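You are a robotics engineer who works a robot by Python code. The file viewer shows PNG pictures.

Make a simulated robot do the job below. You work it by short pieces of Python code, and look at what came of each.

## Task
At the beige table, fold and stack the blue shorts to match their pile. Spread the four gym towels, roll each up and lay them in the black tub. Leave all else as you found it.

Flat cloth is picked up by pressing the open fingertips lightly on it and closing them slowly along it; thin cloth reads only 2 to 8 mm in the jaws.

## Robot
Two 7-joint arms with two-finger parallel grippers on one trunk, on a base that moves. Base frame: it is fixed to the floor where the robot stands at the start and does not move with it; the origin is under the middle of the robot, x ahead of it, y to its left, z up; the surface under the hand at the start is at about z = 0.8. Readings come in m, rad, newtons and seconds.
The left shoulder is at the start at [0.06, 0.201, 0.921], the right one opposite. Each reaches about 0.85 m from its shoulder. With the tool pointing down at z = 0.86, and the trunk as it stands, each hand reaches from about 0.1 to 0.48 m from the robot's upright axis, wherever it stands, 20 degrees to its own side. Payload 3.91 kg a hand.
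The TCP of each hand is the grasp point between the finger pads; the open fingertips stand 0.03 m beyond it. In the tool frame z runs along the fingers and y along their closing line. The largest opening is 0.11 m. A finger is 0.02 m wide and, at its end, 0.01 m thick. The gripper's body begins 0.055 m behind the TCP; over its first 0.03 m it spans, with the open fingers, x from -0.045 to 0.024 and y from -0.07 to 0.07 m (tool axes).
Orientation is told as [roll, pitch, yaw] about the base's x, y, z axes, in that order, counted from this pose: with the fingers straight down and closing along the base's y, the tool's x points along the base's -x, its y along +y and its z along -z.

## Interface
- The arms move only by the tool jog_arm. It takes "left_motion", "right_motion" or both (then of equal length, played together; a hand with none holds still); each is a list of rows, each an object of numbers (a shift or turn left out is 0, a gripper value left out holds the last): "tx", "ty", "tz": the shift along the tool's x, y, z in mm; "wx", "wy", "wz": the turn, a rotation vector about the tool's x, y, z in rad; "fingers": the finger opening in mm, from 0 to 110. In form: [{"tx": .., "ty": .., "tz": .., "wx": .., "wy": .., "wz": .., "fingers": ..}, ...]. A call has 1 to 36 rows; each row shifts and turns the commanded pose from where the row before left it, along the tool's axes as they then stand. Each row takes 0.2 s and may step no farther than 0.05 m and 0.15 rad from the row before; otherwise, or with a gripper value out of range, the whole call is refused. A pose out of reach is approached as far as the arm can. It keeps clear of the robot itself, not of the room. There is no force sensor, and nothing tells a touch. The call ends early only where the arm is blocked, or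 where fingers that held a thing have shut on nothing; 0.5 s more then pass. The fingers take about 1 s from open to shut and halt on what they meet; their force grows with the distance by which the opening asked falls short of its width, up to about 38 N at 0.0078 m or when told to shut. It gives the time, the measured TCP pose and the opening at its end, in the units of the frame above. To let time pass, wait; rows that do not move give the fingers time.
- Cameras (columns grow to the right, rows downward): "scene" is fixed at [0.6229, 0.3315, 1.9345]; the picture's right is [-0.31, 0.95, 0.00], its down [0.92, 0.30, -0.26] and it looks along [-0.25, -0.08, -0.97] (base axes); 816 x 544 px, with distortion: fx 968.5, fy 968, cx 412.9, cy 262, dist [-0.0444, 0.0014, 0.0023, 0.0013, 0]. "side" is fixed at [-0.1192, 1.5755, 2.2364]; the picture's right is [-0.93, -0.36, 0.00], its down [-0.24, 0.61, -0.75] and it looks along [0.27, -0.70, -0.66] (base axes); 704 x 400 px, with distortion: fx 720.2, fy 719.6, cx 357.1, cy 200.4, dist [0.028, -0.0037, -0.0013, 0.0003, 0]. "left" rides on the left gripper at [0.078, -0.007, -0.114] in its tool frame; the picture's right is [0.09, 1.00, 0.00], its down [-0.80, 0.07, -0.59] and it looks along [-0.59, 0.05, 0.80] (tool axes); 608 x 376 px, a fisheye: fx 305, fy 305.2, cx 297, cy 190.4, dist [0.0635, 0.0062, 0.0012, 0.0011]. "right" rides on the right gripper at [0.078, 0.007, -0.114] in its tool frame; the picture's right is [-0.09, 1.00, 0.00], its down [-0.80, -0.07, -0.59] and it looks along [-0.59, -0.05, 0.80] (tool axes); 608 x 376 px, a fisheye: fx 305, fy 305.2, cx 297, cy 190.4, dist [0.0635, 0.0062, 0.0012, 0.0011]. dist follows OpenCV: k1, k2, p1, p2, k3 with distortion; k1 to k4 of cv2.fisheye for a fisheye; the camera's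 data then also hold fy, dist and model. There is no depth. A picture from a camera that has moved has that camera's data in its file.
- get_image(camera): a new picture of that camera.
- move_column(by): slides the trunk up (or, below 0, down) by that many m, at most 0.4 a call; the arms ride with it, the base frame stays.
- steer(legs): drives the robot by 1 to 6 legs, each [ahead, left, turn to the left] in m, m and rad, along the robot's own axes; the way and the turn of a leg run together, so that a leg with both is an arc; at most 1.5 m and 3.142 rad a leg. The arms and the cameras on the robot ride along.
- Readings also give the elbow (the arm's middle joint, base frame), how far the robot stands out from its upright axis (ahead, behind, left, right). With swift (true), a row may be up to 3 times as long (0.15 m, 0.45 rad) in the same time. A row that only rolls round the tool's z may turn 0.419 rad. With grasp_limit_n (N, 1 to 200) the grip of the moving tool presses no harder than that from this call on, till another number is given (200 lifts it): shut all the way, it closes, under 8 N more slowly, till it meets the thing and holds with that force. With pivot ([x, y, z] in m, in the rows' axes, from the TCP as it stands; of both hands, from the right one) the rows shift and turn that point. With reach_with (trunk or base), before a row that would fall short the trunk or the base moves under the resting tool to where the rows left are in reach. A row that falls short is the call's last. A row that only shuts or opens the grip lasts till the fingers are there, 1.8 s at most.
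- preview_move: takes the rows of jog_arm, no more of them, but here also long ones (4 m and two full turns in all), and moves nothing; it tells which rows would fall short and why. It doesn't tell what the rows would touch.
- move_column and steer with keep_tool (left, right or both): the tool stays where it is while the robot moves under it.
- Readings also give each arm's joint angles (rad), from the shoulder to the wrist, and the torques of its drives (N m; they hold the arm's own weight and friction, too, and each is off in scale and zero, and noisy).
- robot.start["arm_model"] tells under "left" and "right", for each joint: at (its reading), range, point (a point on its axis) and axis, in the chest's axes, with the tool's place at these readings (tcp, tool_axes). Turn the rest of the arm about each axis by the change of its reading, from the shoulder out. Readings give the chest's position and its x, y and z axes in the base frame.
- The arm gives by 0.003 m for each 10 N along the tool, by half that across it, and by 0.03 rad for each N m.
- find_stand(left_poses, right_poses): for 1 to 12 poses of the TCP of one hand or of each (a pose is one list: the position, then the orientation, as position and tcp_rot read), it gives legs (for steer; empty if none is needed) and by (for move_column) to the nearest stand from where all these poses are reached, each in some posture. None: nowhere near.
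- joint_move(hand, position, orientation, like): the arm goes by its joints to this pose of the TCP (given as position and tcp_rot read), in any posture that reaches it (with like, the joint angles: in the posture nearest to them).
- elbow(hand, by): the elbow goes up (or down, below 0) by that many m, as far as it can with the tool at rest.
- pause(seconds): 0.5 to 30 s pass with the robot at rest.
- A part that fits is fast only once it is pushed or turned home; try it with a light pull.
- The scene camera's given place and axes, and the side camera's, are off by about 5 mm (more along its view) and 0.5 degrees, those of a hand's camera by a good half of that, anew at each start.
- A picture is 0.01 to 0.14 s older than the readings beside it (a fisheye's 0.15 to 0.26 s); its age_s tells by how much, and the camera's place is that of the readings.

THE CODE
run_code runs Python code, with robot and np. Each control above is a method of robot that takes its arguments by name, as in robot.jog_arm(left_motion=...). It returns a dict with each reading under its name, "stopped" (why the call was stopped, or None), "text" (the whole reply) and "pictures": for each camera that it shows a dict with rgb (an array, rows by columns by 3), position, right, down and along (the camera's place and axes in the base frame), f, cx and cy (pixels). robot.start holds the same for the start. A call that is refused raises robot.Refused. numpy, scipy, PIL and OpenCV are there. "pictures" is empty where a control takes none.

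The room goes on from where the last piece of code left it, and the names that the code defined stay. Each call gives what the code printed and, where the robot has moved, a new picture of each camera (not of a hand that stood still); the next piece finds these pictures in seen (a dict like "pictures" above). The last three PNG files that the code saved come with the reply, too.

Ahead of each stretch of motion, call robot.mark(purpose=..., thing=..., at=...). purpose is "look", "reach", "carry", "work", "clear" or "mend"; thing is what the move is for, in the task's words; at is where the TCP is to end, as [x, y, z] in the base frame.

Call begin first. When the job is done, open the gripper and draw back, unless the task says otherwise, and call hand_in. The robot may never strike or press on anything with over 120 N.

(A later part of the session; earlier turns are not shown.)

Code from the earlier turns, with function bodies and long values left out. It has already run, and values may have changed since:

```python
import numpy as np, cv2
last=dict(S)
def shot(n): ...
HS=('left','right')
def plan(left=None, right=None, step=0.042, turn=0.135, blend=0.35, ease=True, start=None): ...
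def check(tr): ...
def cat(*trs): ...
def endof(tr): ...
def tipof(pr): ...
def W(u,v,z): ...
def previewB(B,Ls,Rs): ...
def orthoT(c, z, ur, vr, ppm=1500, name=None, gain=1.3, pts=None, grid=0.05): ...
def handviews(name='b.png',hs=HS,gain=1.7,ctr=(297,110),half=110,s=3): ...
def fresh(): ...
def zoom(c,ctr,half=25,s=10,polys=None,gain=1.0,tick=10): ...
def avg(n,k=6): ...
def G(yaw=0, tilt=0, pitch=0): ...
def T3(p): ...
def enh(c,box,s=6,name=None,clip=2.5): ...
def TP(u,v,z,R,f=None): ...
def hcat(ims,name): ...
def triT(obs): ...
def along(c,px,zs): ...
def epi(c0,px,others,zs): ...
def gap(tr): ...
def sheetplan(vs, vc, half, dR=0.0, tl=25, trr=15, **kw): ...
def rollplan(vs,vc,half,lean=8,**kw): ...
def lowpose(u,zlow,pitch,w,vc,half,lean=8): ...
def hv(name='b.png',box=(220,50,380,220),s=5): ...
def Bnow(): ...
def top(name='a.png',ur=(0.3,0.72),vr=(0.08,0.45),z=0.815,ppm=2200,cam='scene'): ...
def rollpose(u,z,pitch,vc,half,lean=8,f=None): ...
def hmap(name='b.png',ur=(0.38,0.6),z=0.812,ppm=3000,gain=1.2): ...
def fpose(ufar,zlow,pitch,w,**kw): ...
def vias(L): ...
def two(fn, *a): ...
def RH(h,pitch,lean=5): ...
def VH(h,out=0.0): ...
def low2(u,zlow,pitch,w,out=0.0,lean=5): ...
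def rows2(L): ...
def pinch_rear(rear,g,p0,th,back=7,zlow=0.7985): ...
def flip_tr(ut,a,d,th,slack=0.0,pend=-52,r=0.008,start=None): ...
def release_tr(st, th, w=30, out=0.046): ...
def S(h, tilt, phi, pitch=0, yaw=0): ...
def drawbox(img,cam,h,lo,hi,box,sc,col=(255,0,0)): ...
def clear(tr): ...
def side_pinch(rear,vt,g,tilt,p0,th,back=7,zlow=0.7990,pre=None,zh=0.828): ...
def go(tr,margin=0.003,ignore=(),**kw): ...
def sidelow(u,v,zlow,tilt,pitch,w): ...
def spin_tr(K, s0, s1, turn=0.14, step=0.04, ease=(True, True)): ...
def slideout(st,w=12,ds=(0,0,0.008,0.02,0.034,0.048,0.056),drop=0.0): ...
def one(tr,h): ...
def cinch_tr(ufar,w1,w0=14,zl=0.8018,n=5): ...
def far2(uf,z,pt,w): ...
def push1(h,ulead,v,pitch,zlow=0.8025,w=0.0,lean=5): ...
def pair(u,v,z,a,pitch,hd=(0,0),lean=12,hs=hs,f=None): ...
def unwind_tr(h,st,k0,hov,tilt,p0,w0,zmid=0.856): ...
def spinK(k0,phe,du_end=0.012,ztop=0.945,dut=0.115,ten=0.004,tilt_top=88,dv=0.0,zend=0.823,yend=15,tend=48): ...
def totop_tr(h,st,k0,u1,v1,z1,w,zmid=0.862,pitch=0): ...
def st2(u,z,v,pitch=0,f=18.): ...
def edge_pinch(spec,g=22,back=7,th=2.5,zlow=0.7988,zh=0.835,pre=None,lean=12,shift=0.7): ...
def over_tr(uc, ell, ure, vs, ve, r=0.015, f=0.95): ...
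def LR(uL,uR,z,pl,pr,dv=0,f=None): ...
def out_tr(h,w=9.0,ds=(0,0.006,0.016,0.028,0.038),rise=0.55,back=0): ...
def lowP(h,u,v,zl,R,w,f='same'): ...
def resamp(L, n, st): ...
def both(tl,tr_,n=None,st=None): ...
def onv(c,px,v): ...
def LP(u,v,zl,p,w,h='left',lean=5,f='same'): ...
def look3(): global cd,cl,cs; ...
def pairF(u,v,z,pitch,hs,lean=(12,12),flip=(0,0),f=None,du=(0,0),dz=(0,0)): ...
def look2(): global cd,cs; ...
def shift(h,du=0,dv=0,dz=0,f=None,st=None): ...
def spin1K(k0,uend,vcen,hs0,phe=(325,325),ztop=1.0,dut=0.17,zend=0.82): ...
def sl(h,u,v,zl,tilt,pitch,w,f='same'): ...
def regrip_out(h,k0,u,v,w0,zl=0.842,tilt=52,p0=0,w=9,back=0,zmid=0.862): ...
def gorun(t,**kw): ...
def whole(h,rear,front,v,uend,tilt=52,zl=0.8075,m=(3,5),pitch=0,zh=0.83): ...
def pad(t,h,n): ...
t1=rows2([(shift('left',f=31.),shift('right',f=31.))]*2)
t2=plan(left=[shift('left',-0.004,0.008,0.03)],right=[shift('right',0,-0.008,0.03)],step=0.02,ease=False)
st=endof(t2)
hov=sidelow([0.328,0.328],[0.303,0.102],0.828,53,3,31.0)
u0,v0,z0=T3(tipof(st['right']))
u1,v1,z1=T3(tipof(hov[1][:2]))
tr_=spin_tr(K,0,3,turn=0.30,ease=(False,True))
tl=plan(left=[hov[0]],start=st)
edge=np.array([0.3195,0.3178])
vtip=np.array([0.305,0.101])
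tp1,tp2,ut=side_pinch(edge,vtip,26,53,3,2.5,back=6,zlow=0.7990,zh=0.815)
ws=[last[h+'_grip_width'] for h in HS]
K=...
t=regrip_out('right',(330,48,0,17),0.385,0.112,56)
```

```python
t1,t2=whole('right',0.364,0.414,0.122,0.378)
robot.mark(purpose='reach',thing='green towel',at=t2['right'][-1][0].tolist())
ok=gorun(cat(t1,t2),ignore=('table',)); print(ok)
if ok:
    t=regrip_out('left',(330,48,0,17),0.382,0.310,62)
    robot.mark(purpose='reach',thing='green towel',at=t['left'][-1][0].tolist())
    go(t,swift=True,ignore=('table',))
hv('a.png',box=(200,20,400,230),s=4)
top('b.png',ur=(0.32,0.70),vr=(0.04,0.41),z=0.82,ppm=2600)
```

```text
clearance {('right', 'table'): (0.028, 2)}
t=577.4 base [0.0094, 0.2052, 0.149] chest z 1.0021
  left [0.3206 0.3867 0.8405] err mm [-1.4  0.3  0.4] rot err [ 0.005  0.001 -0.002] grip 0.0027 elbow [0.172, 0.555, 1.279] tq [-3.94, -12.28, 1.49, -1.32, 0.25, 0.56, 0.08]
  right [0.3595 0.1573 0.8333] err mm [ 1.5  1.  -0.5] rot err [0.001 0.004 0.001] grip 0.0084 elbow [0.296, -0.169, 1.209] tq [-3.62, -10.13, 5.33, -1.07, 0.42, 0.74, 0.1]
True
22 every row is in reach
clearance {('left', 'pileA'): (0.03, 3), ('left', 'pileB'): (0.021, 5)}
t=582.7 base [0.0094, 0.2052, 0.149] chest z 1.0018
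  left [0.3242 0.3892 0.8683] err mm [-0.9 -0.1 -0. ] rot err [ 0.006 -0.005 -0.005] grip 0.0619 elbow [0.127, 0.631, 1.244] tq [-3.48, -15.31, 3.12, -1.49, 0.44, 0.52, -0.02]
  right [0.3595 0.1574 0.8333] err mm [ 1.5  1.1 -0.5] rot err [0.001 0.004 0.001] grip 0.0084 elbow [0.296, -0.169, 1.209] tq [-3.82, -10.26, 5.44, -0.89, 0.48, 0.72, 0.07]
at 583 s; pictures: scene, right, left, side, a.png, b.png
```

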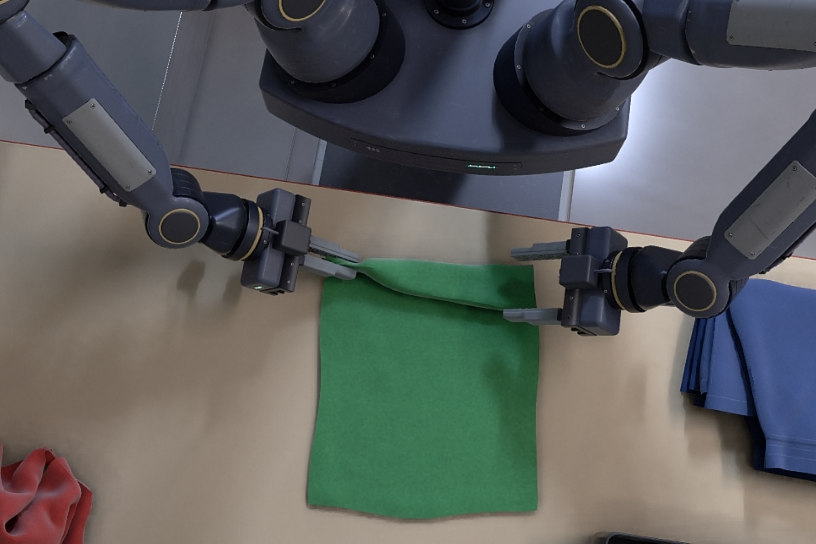

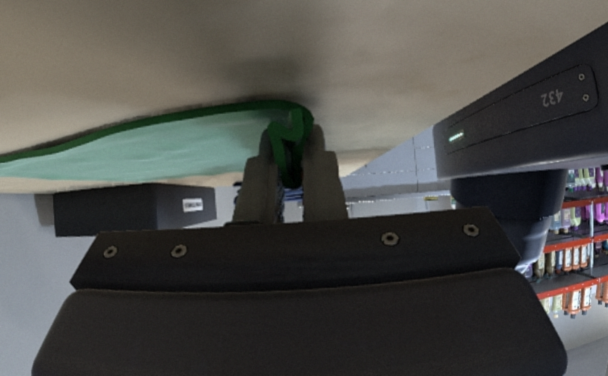

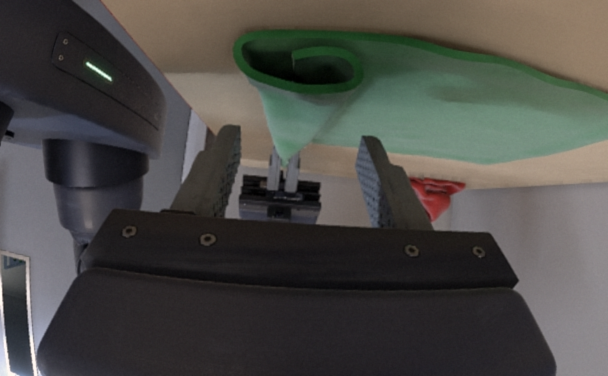

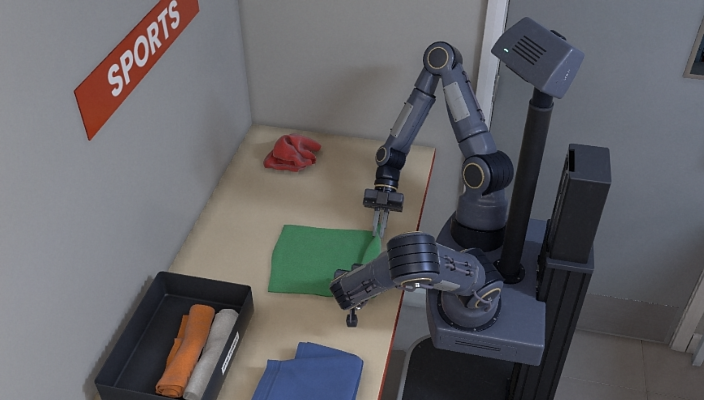

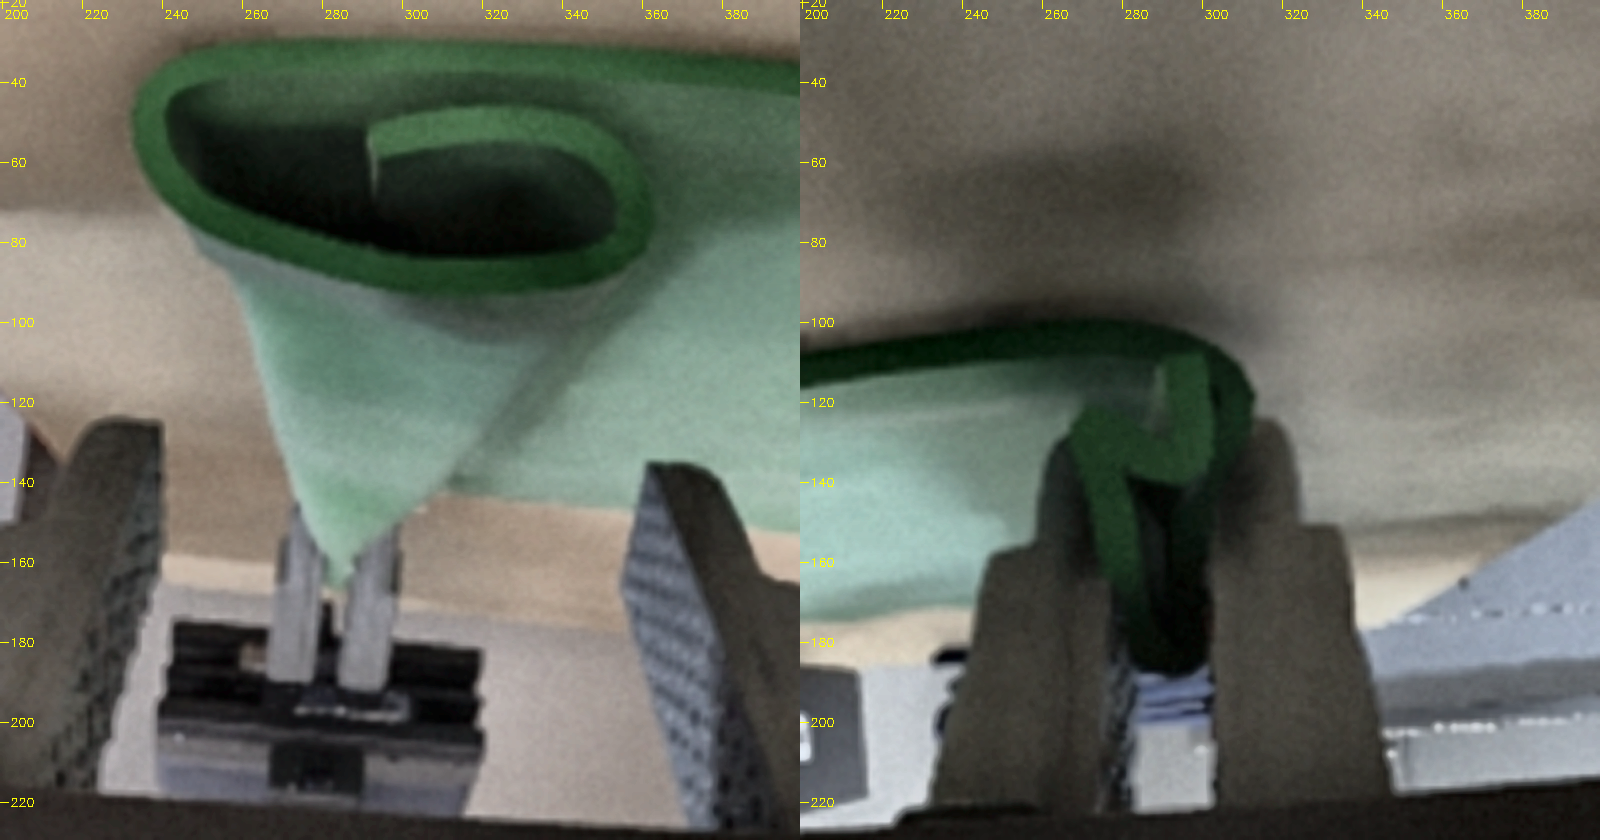

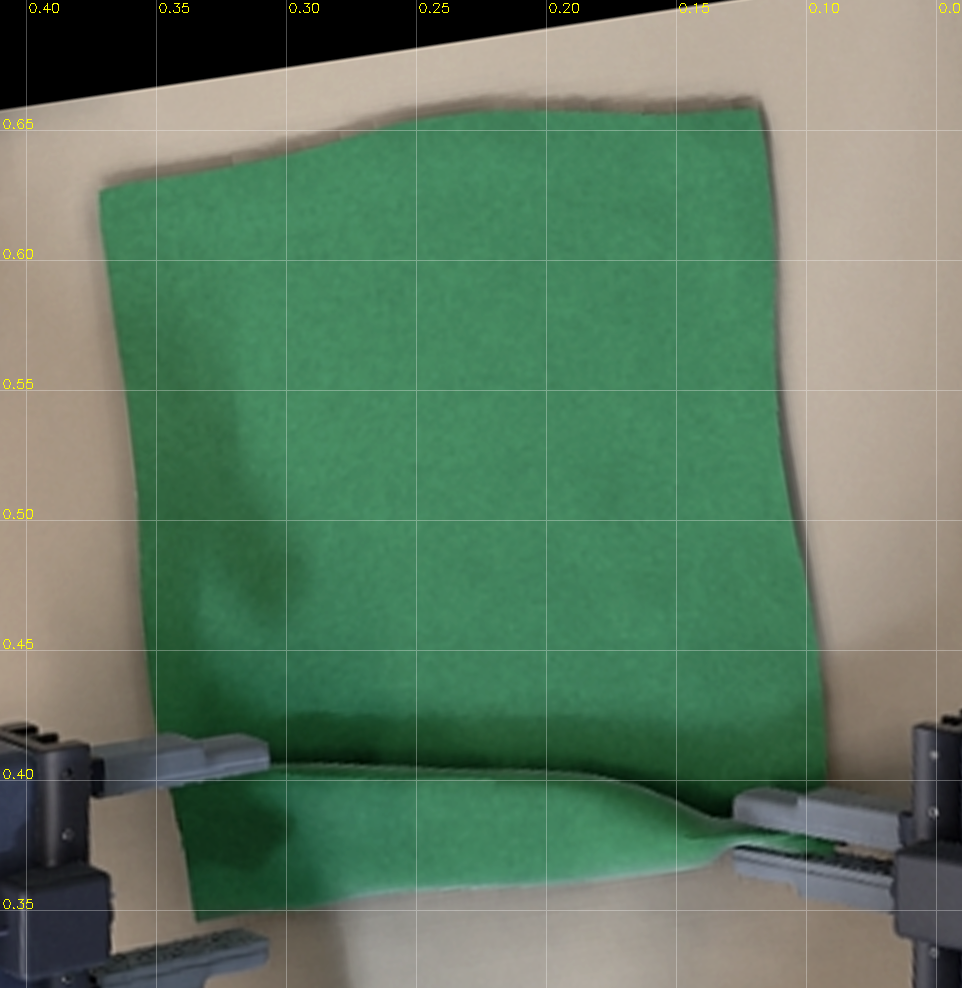

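```python
t1,t2=whole('left',0.346,0.407,0.314,0.360)
robot.mark(purpose='reach',thing='green towel',at=t2['left'][-1][0].tolist())
ok=gorun(cat(t1,t2),ignore=('table',)); print(ok)
hv('c.png',box=(200,40,400,230),s=4)
if ok:
    K=spinK([(52,0,0),(52,0,0)],(325,333),du_end=(0.026,0.010),ztop=0.955,dut=0.12,ten=0.004,tilt_top=92,zend=0.823,yend=16,dv=-0.006)
    ts=spin_tr(K,0,5,turn=0.18); print(len(ts['left']),check(ts))
    robot.mark(purpose='work',thing='green towel',at=ts['left'][-1][0].tolist())
    go(ts,ignore=('table',),swift=True)
    hv('a.png',box=(200,20,400,230),s=4)
    top('b.png',ur=(0.32,0.62),vr=(0.04,0.41),z=0.82,ppm=2800)
```

```text
clearance {('left', 'pileA'): (0.022, 7), ('left', 'table'): (0.028, 2)}
t=585.9 base [0.0094, 0.2052, 0.149] chest z 1.0018
  left [0.3013 0.3897 0.8345] err mm [-1.4 -0.1  0.7] rot err [-0.001 -0.     0.004] grip 0.0078 elbow [0.133, 0.654, 1.219] tq [-3.27, -14.79, 3.15, -0.25, 0.32, 0.37, -0.04]
  right [0.3594 0.1574 0.8333] err mm [ 1.4  1.1 -0.5] rot err [0.001 0.004 0.001] grip 0.0084 elbow [0.296, -0.169, 1.209] tq [-3.47, -10.17, 5.7, -0.92, 0.52, 0.68, 0.08]
True
35 every row is in reach
clearance {('left', 'pileA'): (0.021, 0)}
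t=593.4 base [0.0094, 0.2052, 0.149] chest z 1.0016
  left [0.3211 0.3867 0.8431] err mm [-2.1 -0.9  0. ] rot err [-0.005  0.005 -0.   ] grip 0.0071 elbow [0.175, 0.545, 1.281] tq [-3.41, -11.7, -0.26, -2.24, 0.21, 0.08, 0.14]
  right [0.3636 0.1522 0.8435] err mm [0.8 1.8 0.4] rot err [ 0.007  0.001 -0.001] grip 0.0069 elbow [0.279, -0.053, 1.281] tq [-2.3, -8.01, 0.05, -0.97, 0.28, -0.28, 0.27]
at 593 s; pictures: scene, right, left, side, c.png, a.png, b.png
```

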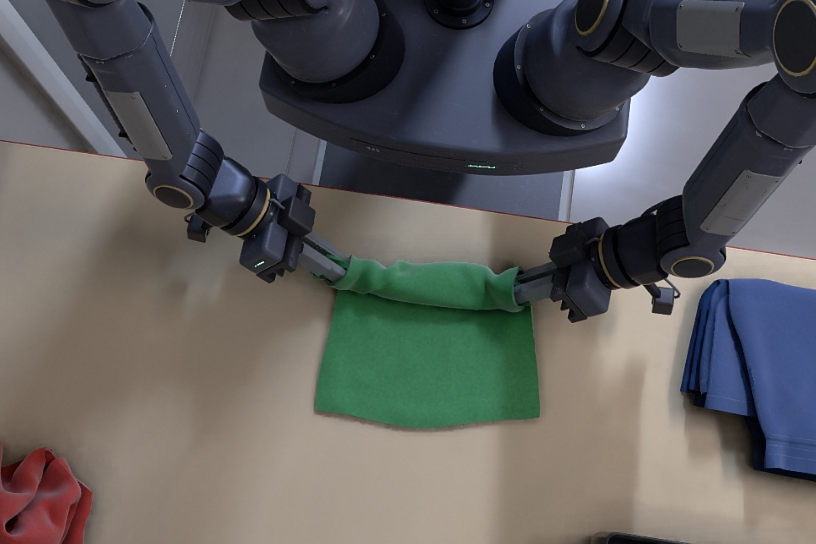

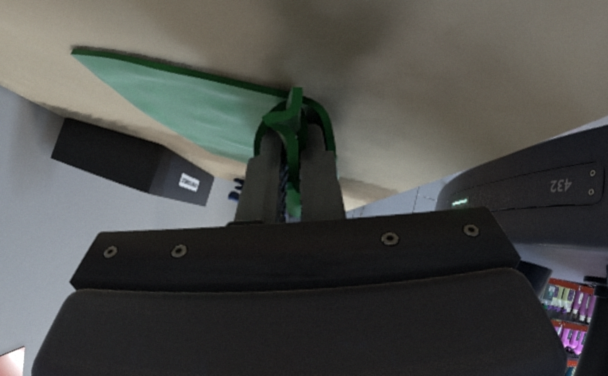

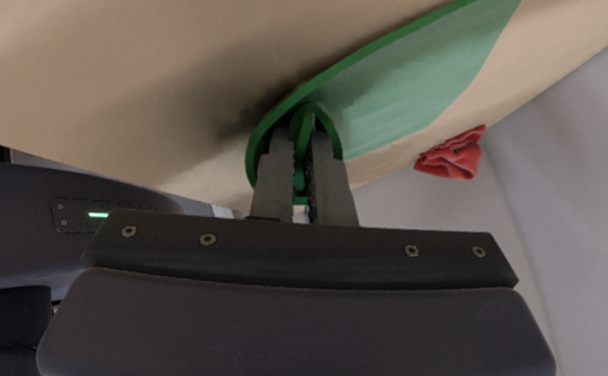

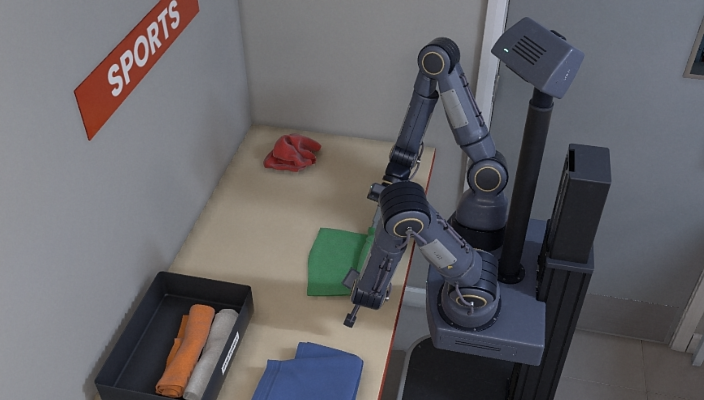

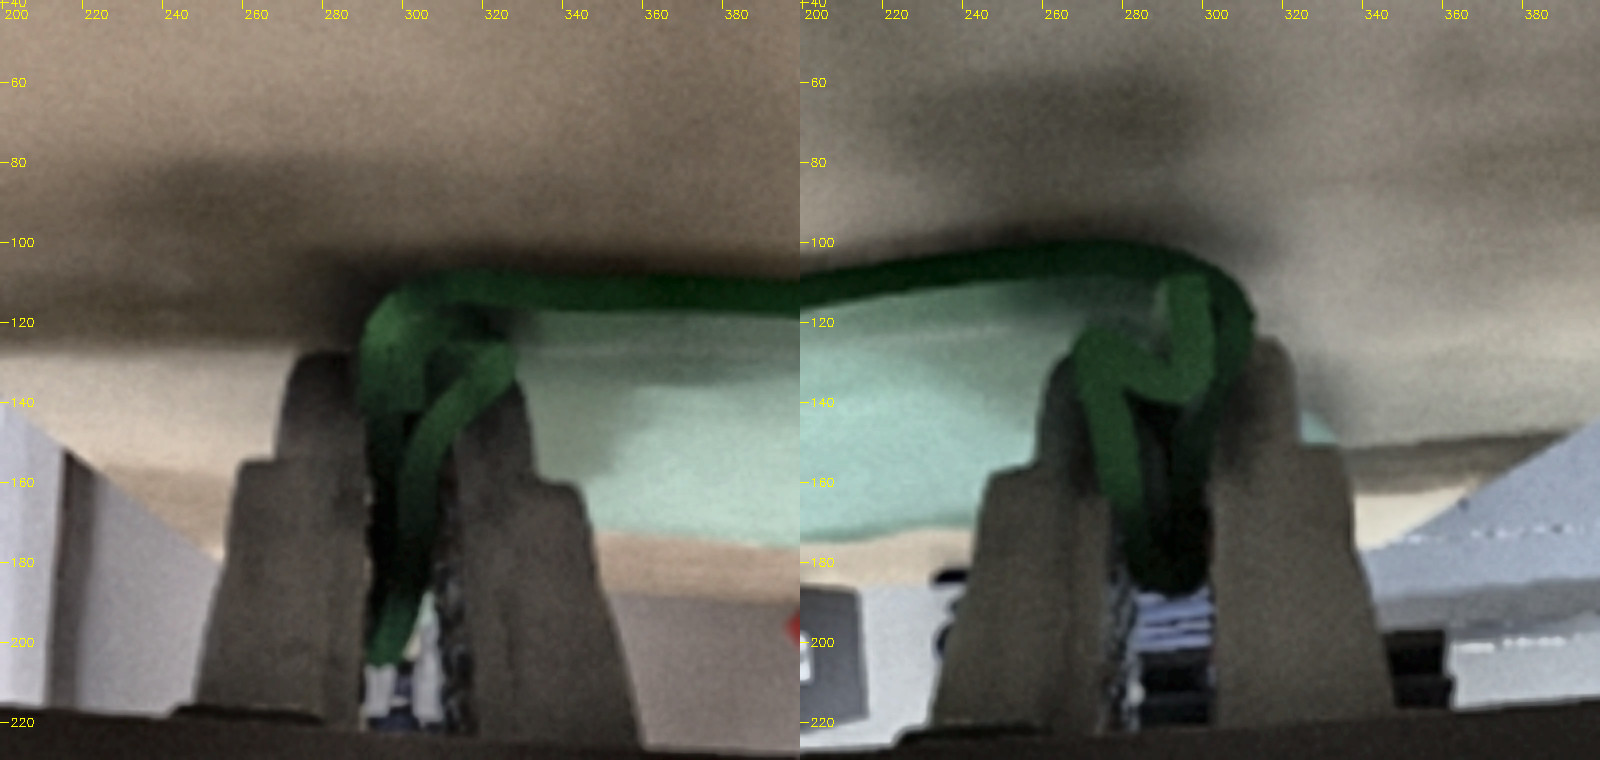

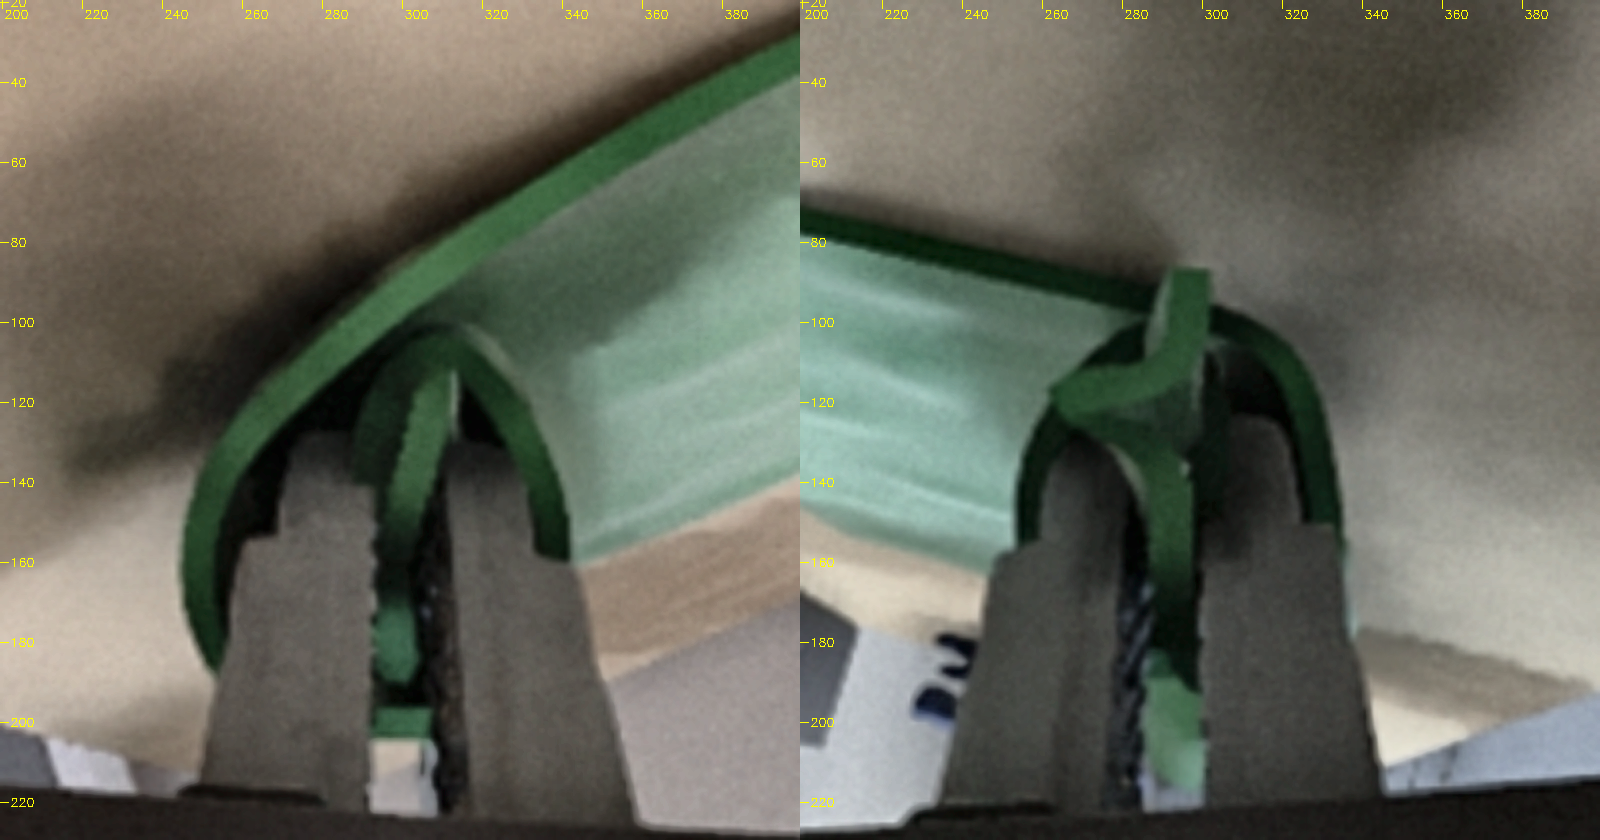

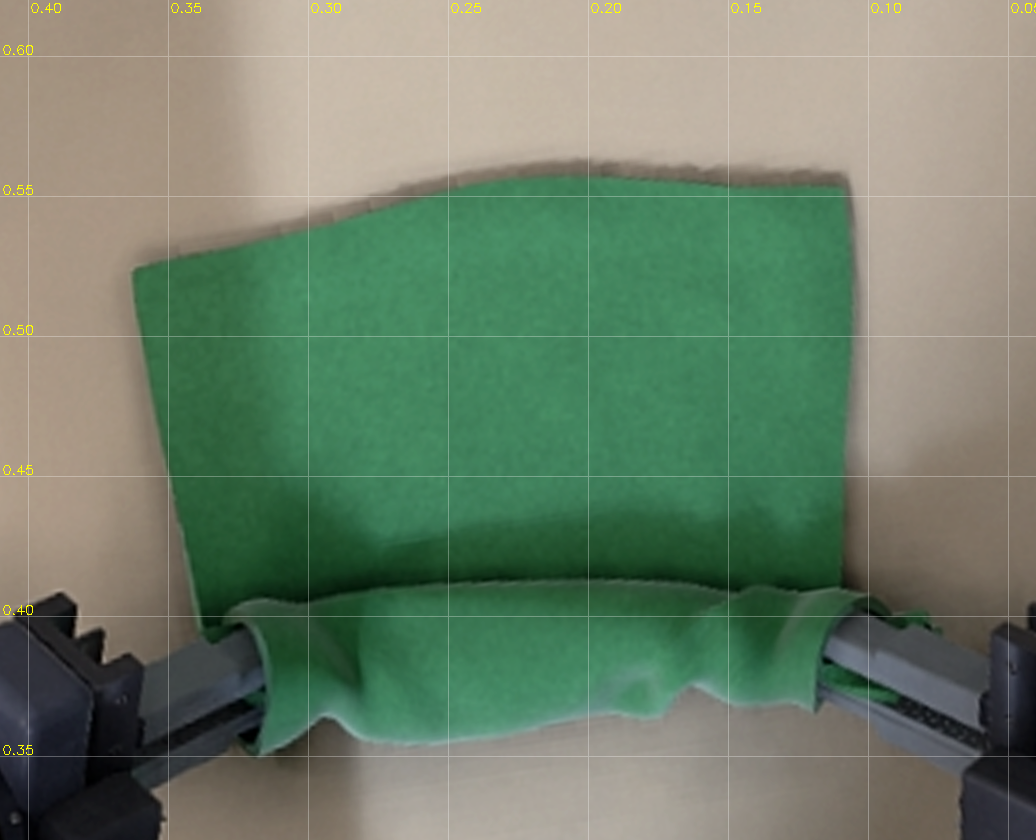

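```python
t=regrip_out('right',(333,48,0,16),0.382,0.126,70,zl=0.85,w=12,zmid=0.87,back=8)
robot.mark(purpose='reach',thing='green towel',at=t['right'][-1][0].tolist())
go(t,swift=True,ignore=('table',))
hv('a.png',box=(200,0,400,210),s=4)
top('b.png',ur=(0.32,0.46),vr=(0.03,0.40),z=0.82,ppm=3200)
```

```text
22 every row is in reach
clearance {}
t=598.5 base [0.0094, 0.2052, 0.149] chest z 1.0019
  left [0.3214 0.3876 0.8435] err mm [-1.8  0.   0.4] rot err [-0.     0.    -0.004] grip 0.0071 elbow [0.176, 0.541, 1.282] tq [-3.84, -11.51, 1.39, -1.19, 0.36, 0.66, 0.08]
  right [0.3628 0.1617 0.8762] err mm [ 1.5  0.8 -0.1] rot err [ 0.004 -0.002 -0.001] grip 0.07 elbow [0.265, -0.162, 1.239] tq [-3.22, -9.28, 5.88, -1.32, 0.75, 0.51, 0.06]
at 599 s; pictures: scene, right, side, a.png, b.png
```

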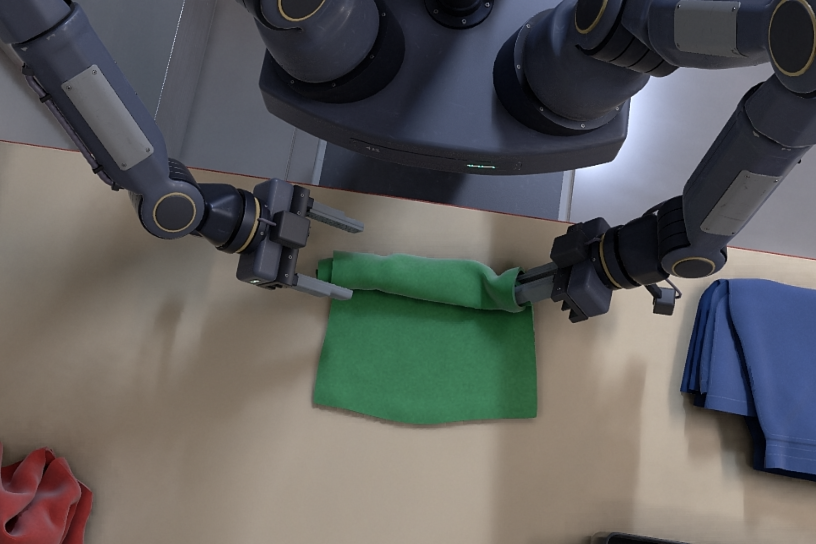

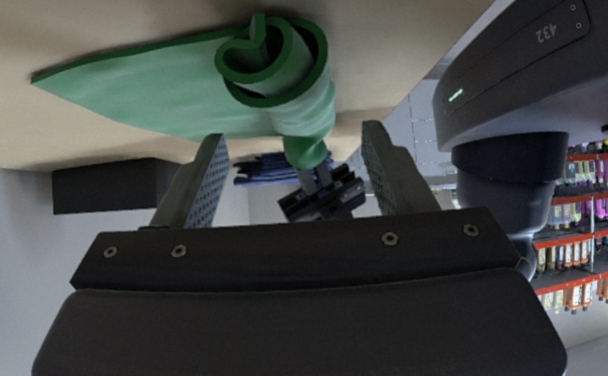

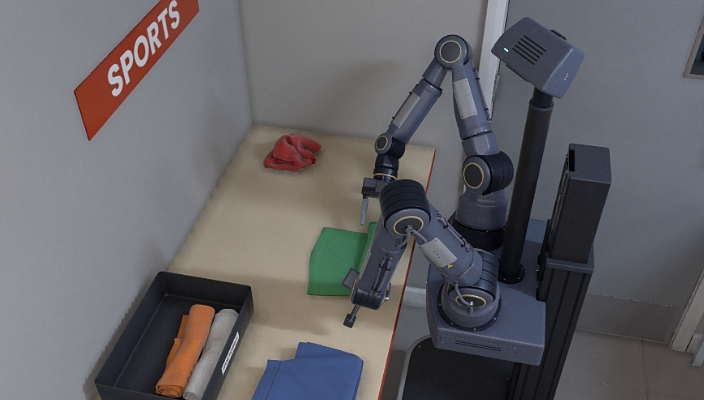

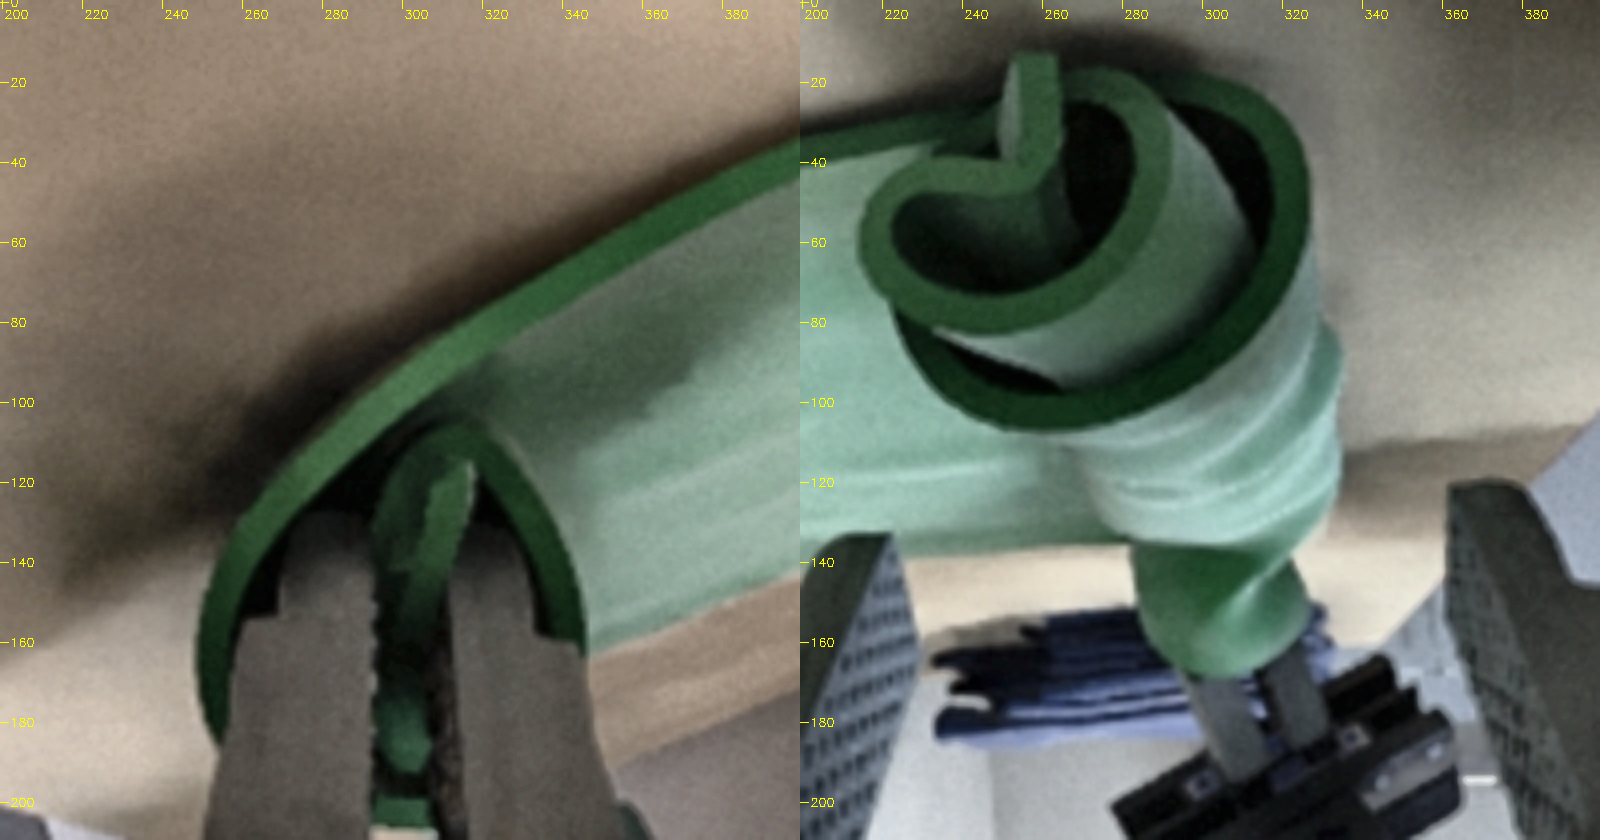

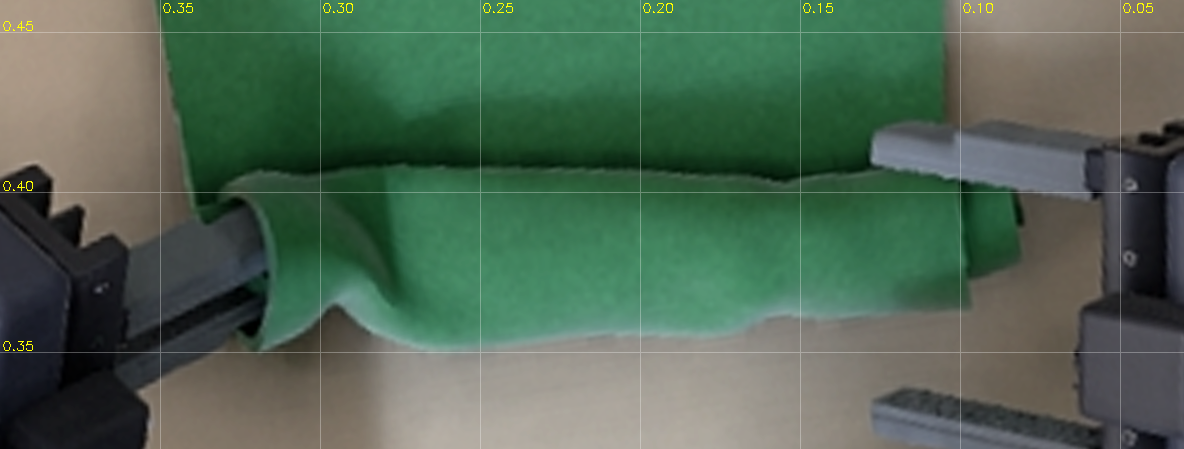

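```python
t1,t2=whole('right',0.363,0.412,0.124,0.380,zh=0.835)
robot.mark(purpose='reach',thing='green towel',at=t2['right'][-1][0].tolist())
ok=gorun(cat(t1,t2),ignore=('table',)); print(ok)
if ok:
    t=regrip_out('left',(325,48,0,16),0.378,0.312,74,zl=0.85,w=12,zmid=0.87)
    robot.mark(purpose='reach',thing='green towel',at=t['left'][-1][0].tolist())
    go(t,swift=True,ignore=('table',))
hv('a.png',box=(200,0,400,210),s=4)
top('b.png',ur=(0.31,0.58),vr=(0.04,0.41),z=0.82,ppm=3000)
```

```text
clearance {('right', 'table'): (0.028, 3)}
t=601.0 base [0.0094, 0.2052, 0.149] chest z 1.0019
  left [0.3215 0.3877 0.8434] err mm [-1.7  0.1  0.3] rot err [-0.001  0.001 -0.004] grip 0.0071 elbow [0.176, 0.541, 1.282] tq [-4.01, -12.1, 1.17, -1.35, 0.28, 0.59, 0.1]
  right [0.3611 0.1597 0.8339] err mm [1.5 1.1 0.1] rot err [0.005 0.006 0.002] grip 0.0129 elbow [0.296, -0.175, 1.203] tq [-3.36, -10.2, 4.83, -0.64, 0.19, 0.32, 0.06]
True
22 every row is in reach
clearance {('left', 'pileB'): (0.025, 5)}
t=606.1 base [0.0094, 0.2052, 0.149] chest z 1.0019
  left [0.3196 0.3907 0.8766] err mm [-1.2  0.1  0.3] rot err [-0.001  0.002  0.003] grip 0.0739 elbow [0.12, 0.624, 1.252] tq [-4.72, -15.07, 2.81, -1.62, 0.55, 0.5, 0.04]
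  right [0.3611 0.1598 0.834 ] err mm [1.5 1.2 0.2] rot err [0.005 0.006 0.002] grip 0.0129 elbow [0.296, -0.175, 1.203] tq [-3.25, -9.94, 4.95, -0.68, 0.25, 0.33, 0.03]
at 606 s; pictures: scene, right, left, side, a.png, b.png
```

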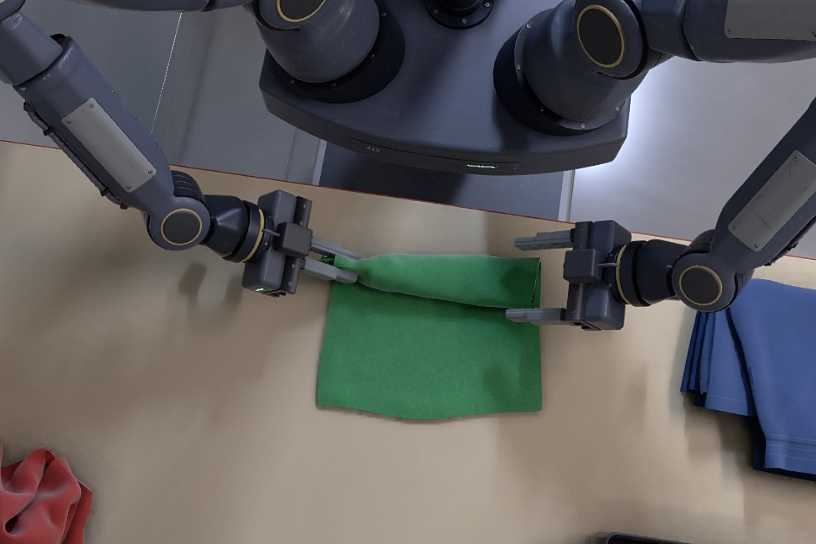

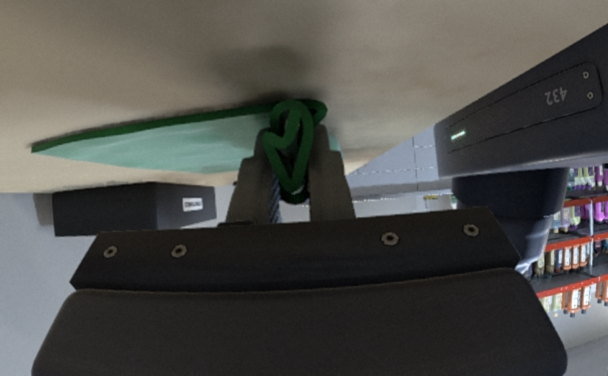

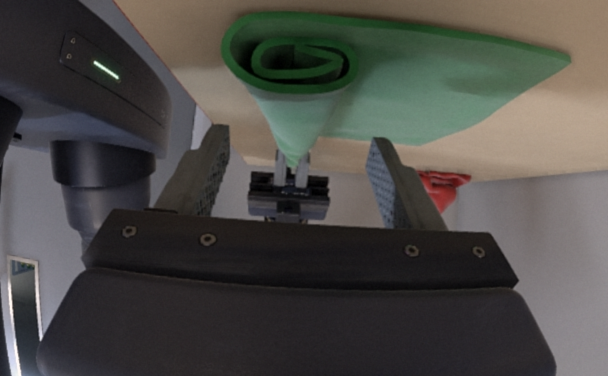

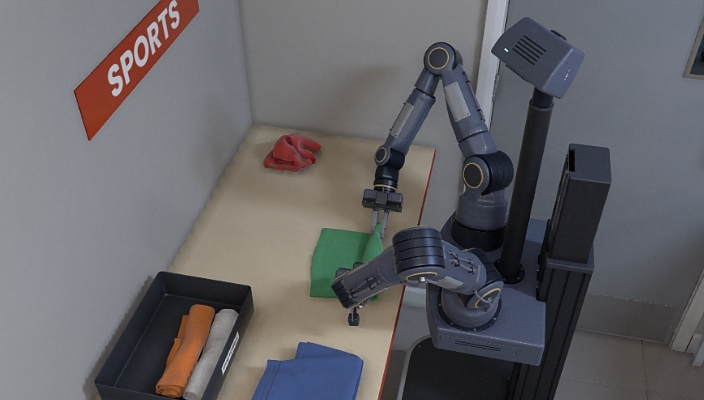

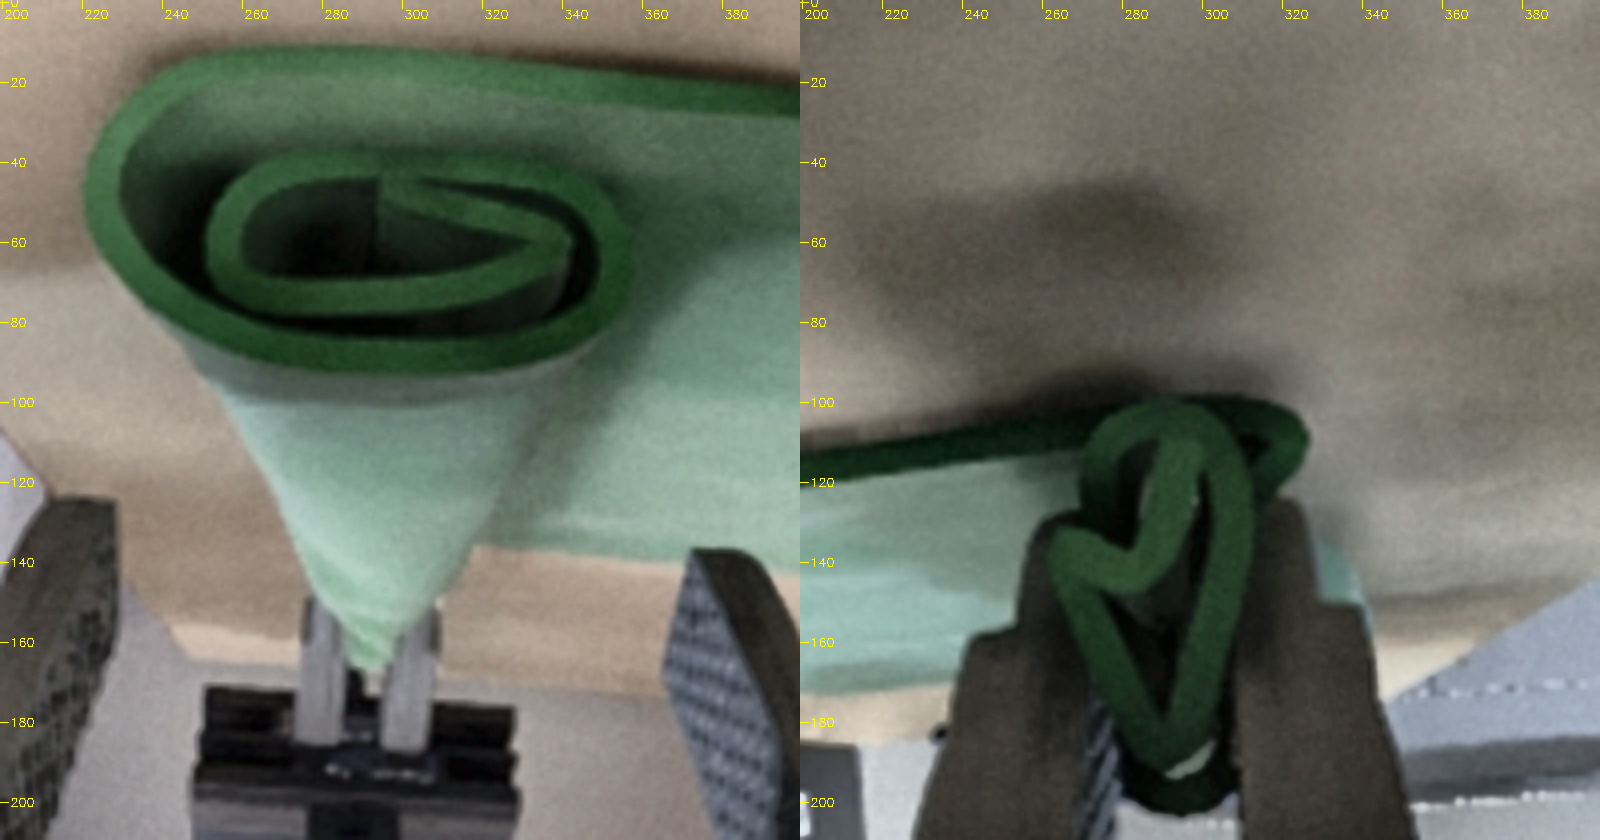

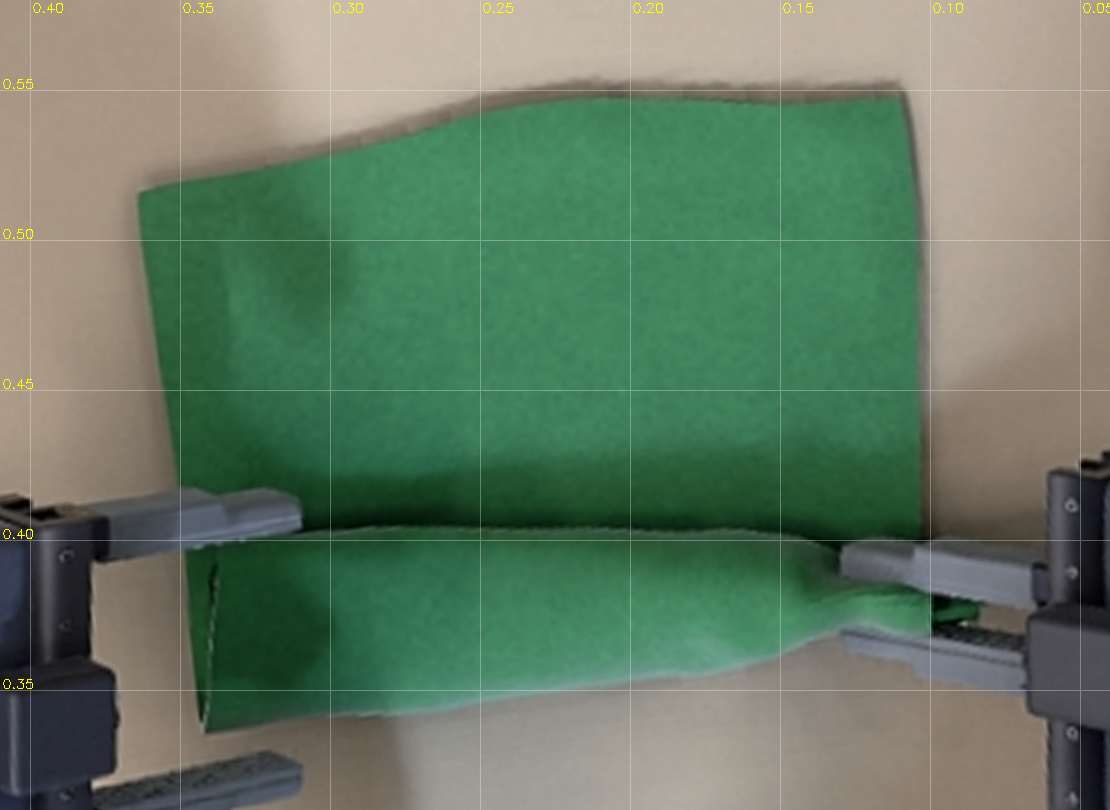

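```python
t1,t2=whole('left',0.337,0.402,0.317,0.356,zh=0.835)
robot.mark(purpose='reach',thing='green towel',at=t2['left'][-1][0].tolist())
ok=gorun(cat(t1,t2),ignore=('table',)); print(ok)
if ok:
    K=spinK([(52,0,0),(52,0,0)],(322,333),du_end=(0.034,0.012),ztop=0.935,dut=0.115,ten=0.004,tilt_top=90,zend=0.826,yend=15,dv=-0.012)
    ts=spin_tr(K,0,5,turn=0.18); print(len(ts['left']),check(ts))
    robot.mark(purpose='work',thing='green towel',at=ts['left'][-1][0].tolist())
    go(ts,ignore=('table',),swift=True)
hv('a.png',box=(200,20,400,230),s=4)
top('b.png',ur=(0.32,0.52),vr=(0.03,0.40),z=0.82,ppm=3000)
```

```text
clearance {('left', 'pileA'): (0.019, 8), ('left', 'table'): (0.028, 3)}
t=609.0 base [0.0094, 0.2052, 0.149] chest z 1.0019
  left [0.2971 0.3918 0.8341] err mm [-1.2 -0.3  0.3] rot err [-0.001  0.005 -0.   ] grip 0.0104 elbow [0.133, 0.65, 1.223] tq [-3.52, -14.21, 2.67, -0.64, 0.28, 0.43, 0.01]
  right [0.361  0.1599 0.834 ] err mm [1.4 1.3 0.2] rot err [0.005 0.006 0.002] grip 0.0129 elbow [0.296, -0.175, 1.203] tq [-3.23, -10.0, 4.88, -0.76, 0.22, 0.34, 0.05]
True
35 every row is in reach
clearance {('left', 'pileA'): (0.019, 0), ('left', 'pileB'): (0.029, 18), ('left', 'pileC'): (0.029, 18)}
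t=616.5 base [0.0094, 0.2052, 0.149] chest z 1.0014
  left [0.3272 0.3846 0.8461] err mm [-0.8 -0.8  0. ] rot err [ 0.002 -0.003  0.004] grip 0.0097 elbow [0.179, 0.534, 1.284] tq [-3.2, -12.67, 0.24, -1.5, 0.29, 0.26, 0.18]
  right [0.369  0.1487 0.8465] err mm [1.2 1.7 0.4] rot err [ 0.009 -0.002 -0.001] grip 0.0113 elbow [0.278, -0.038, 1.285] tq [-2.14, -7.83, 0.33, -1.33, 0.24, 0.3, 0.35]
at 617 s; pictures: scene, right, left, side, a.png, b.png
```

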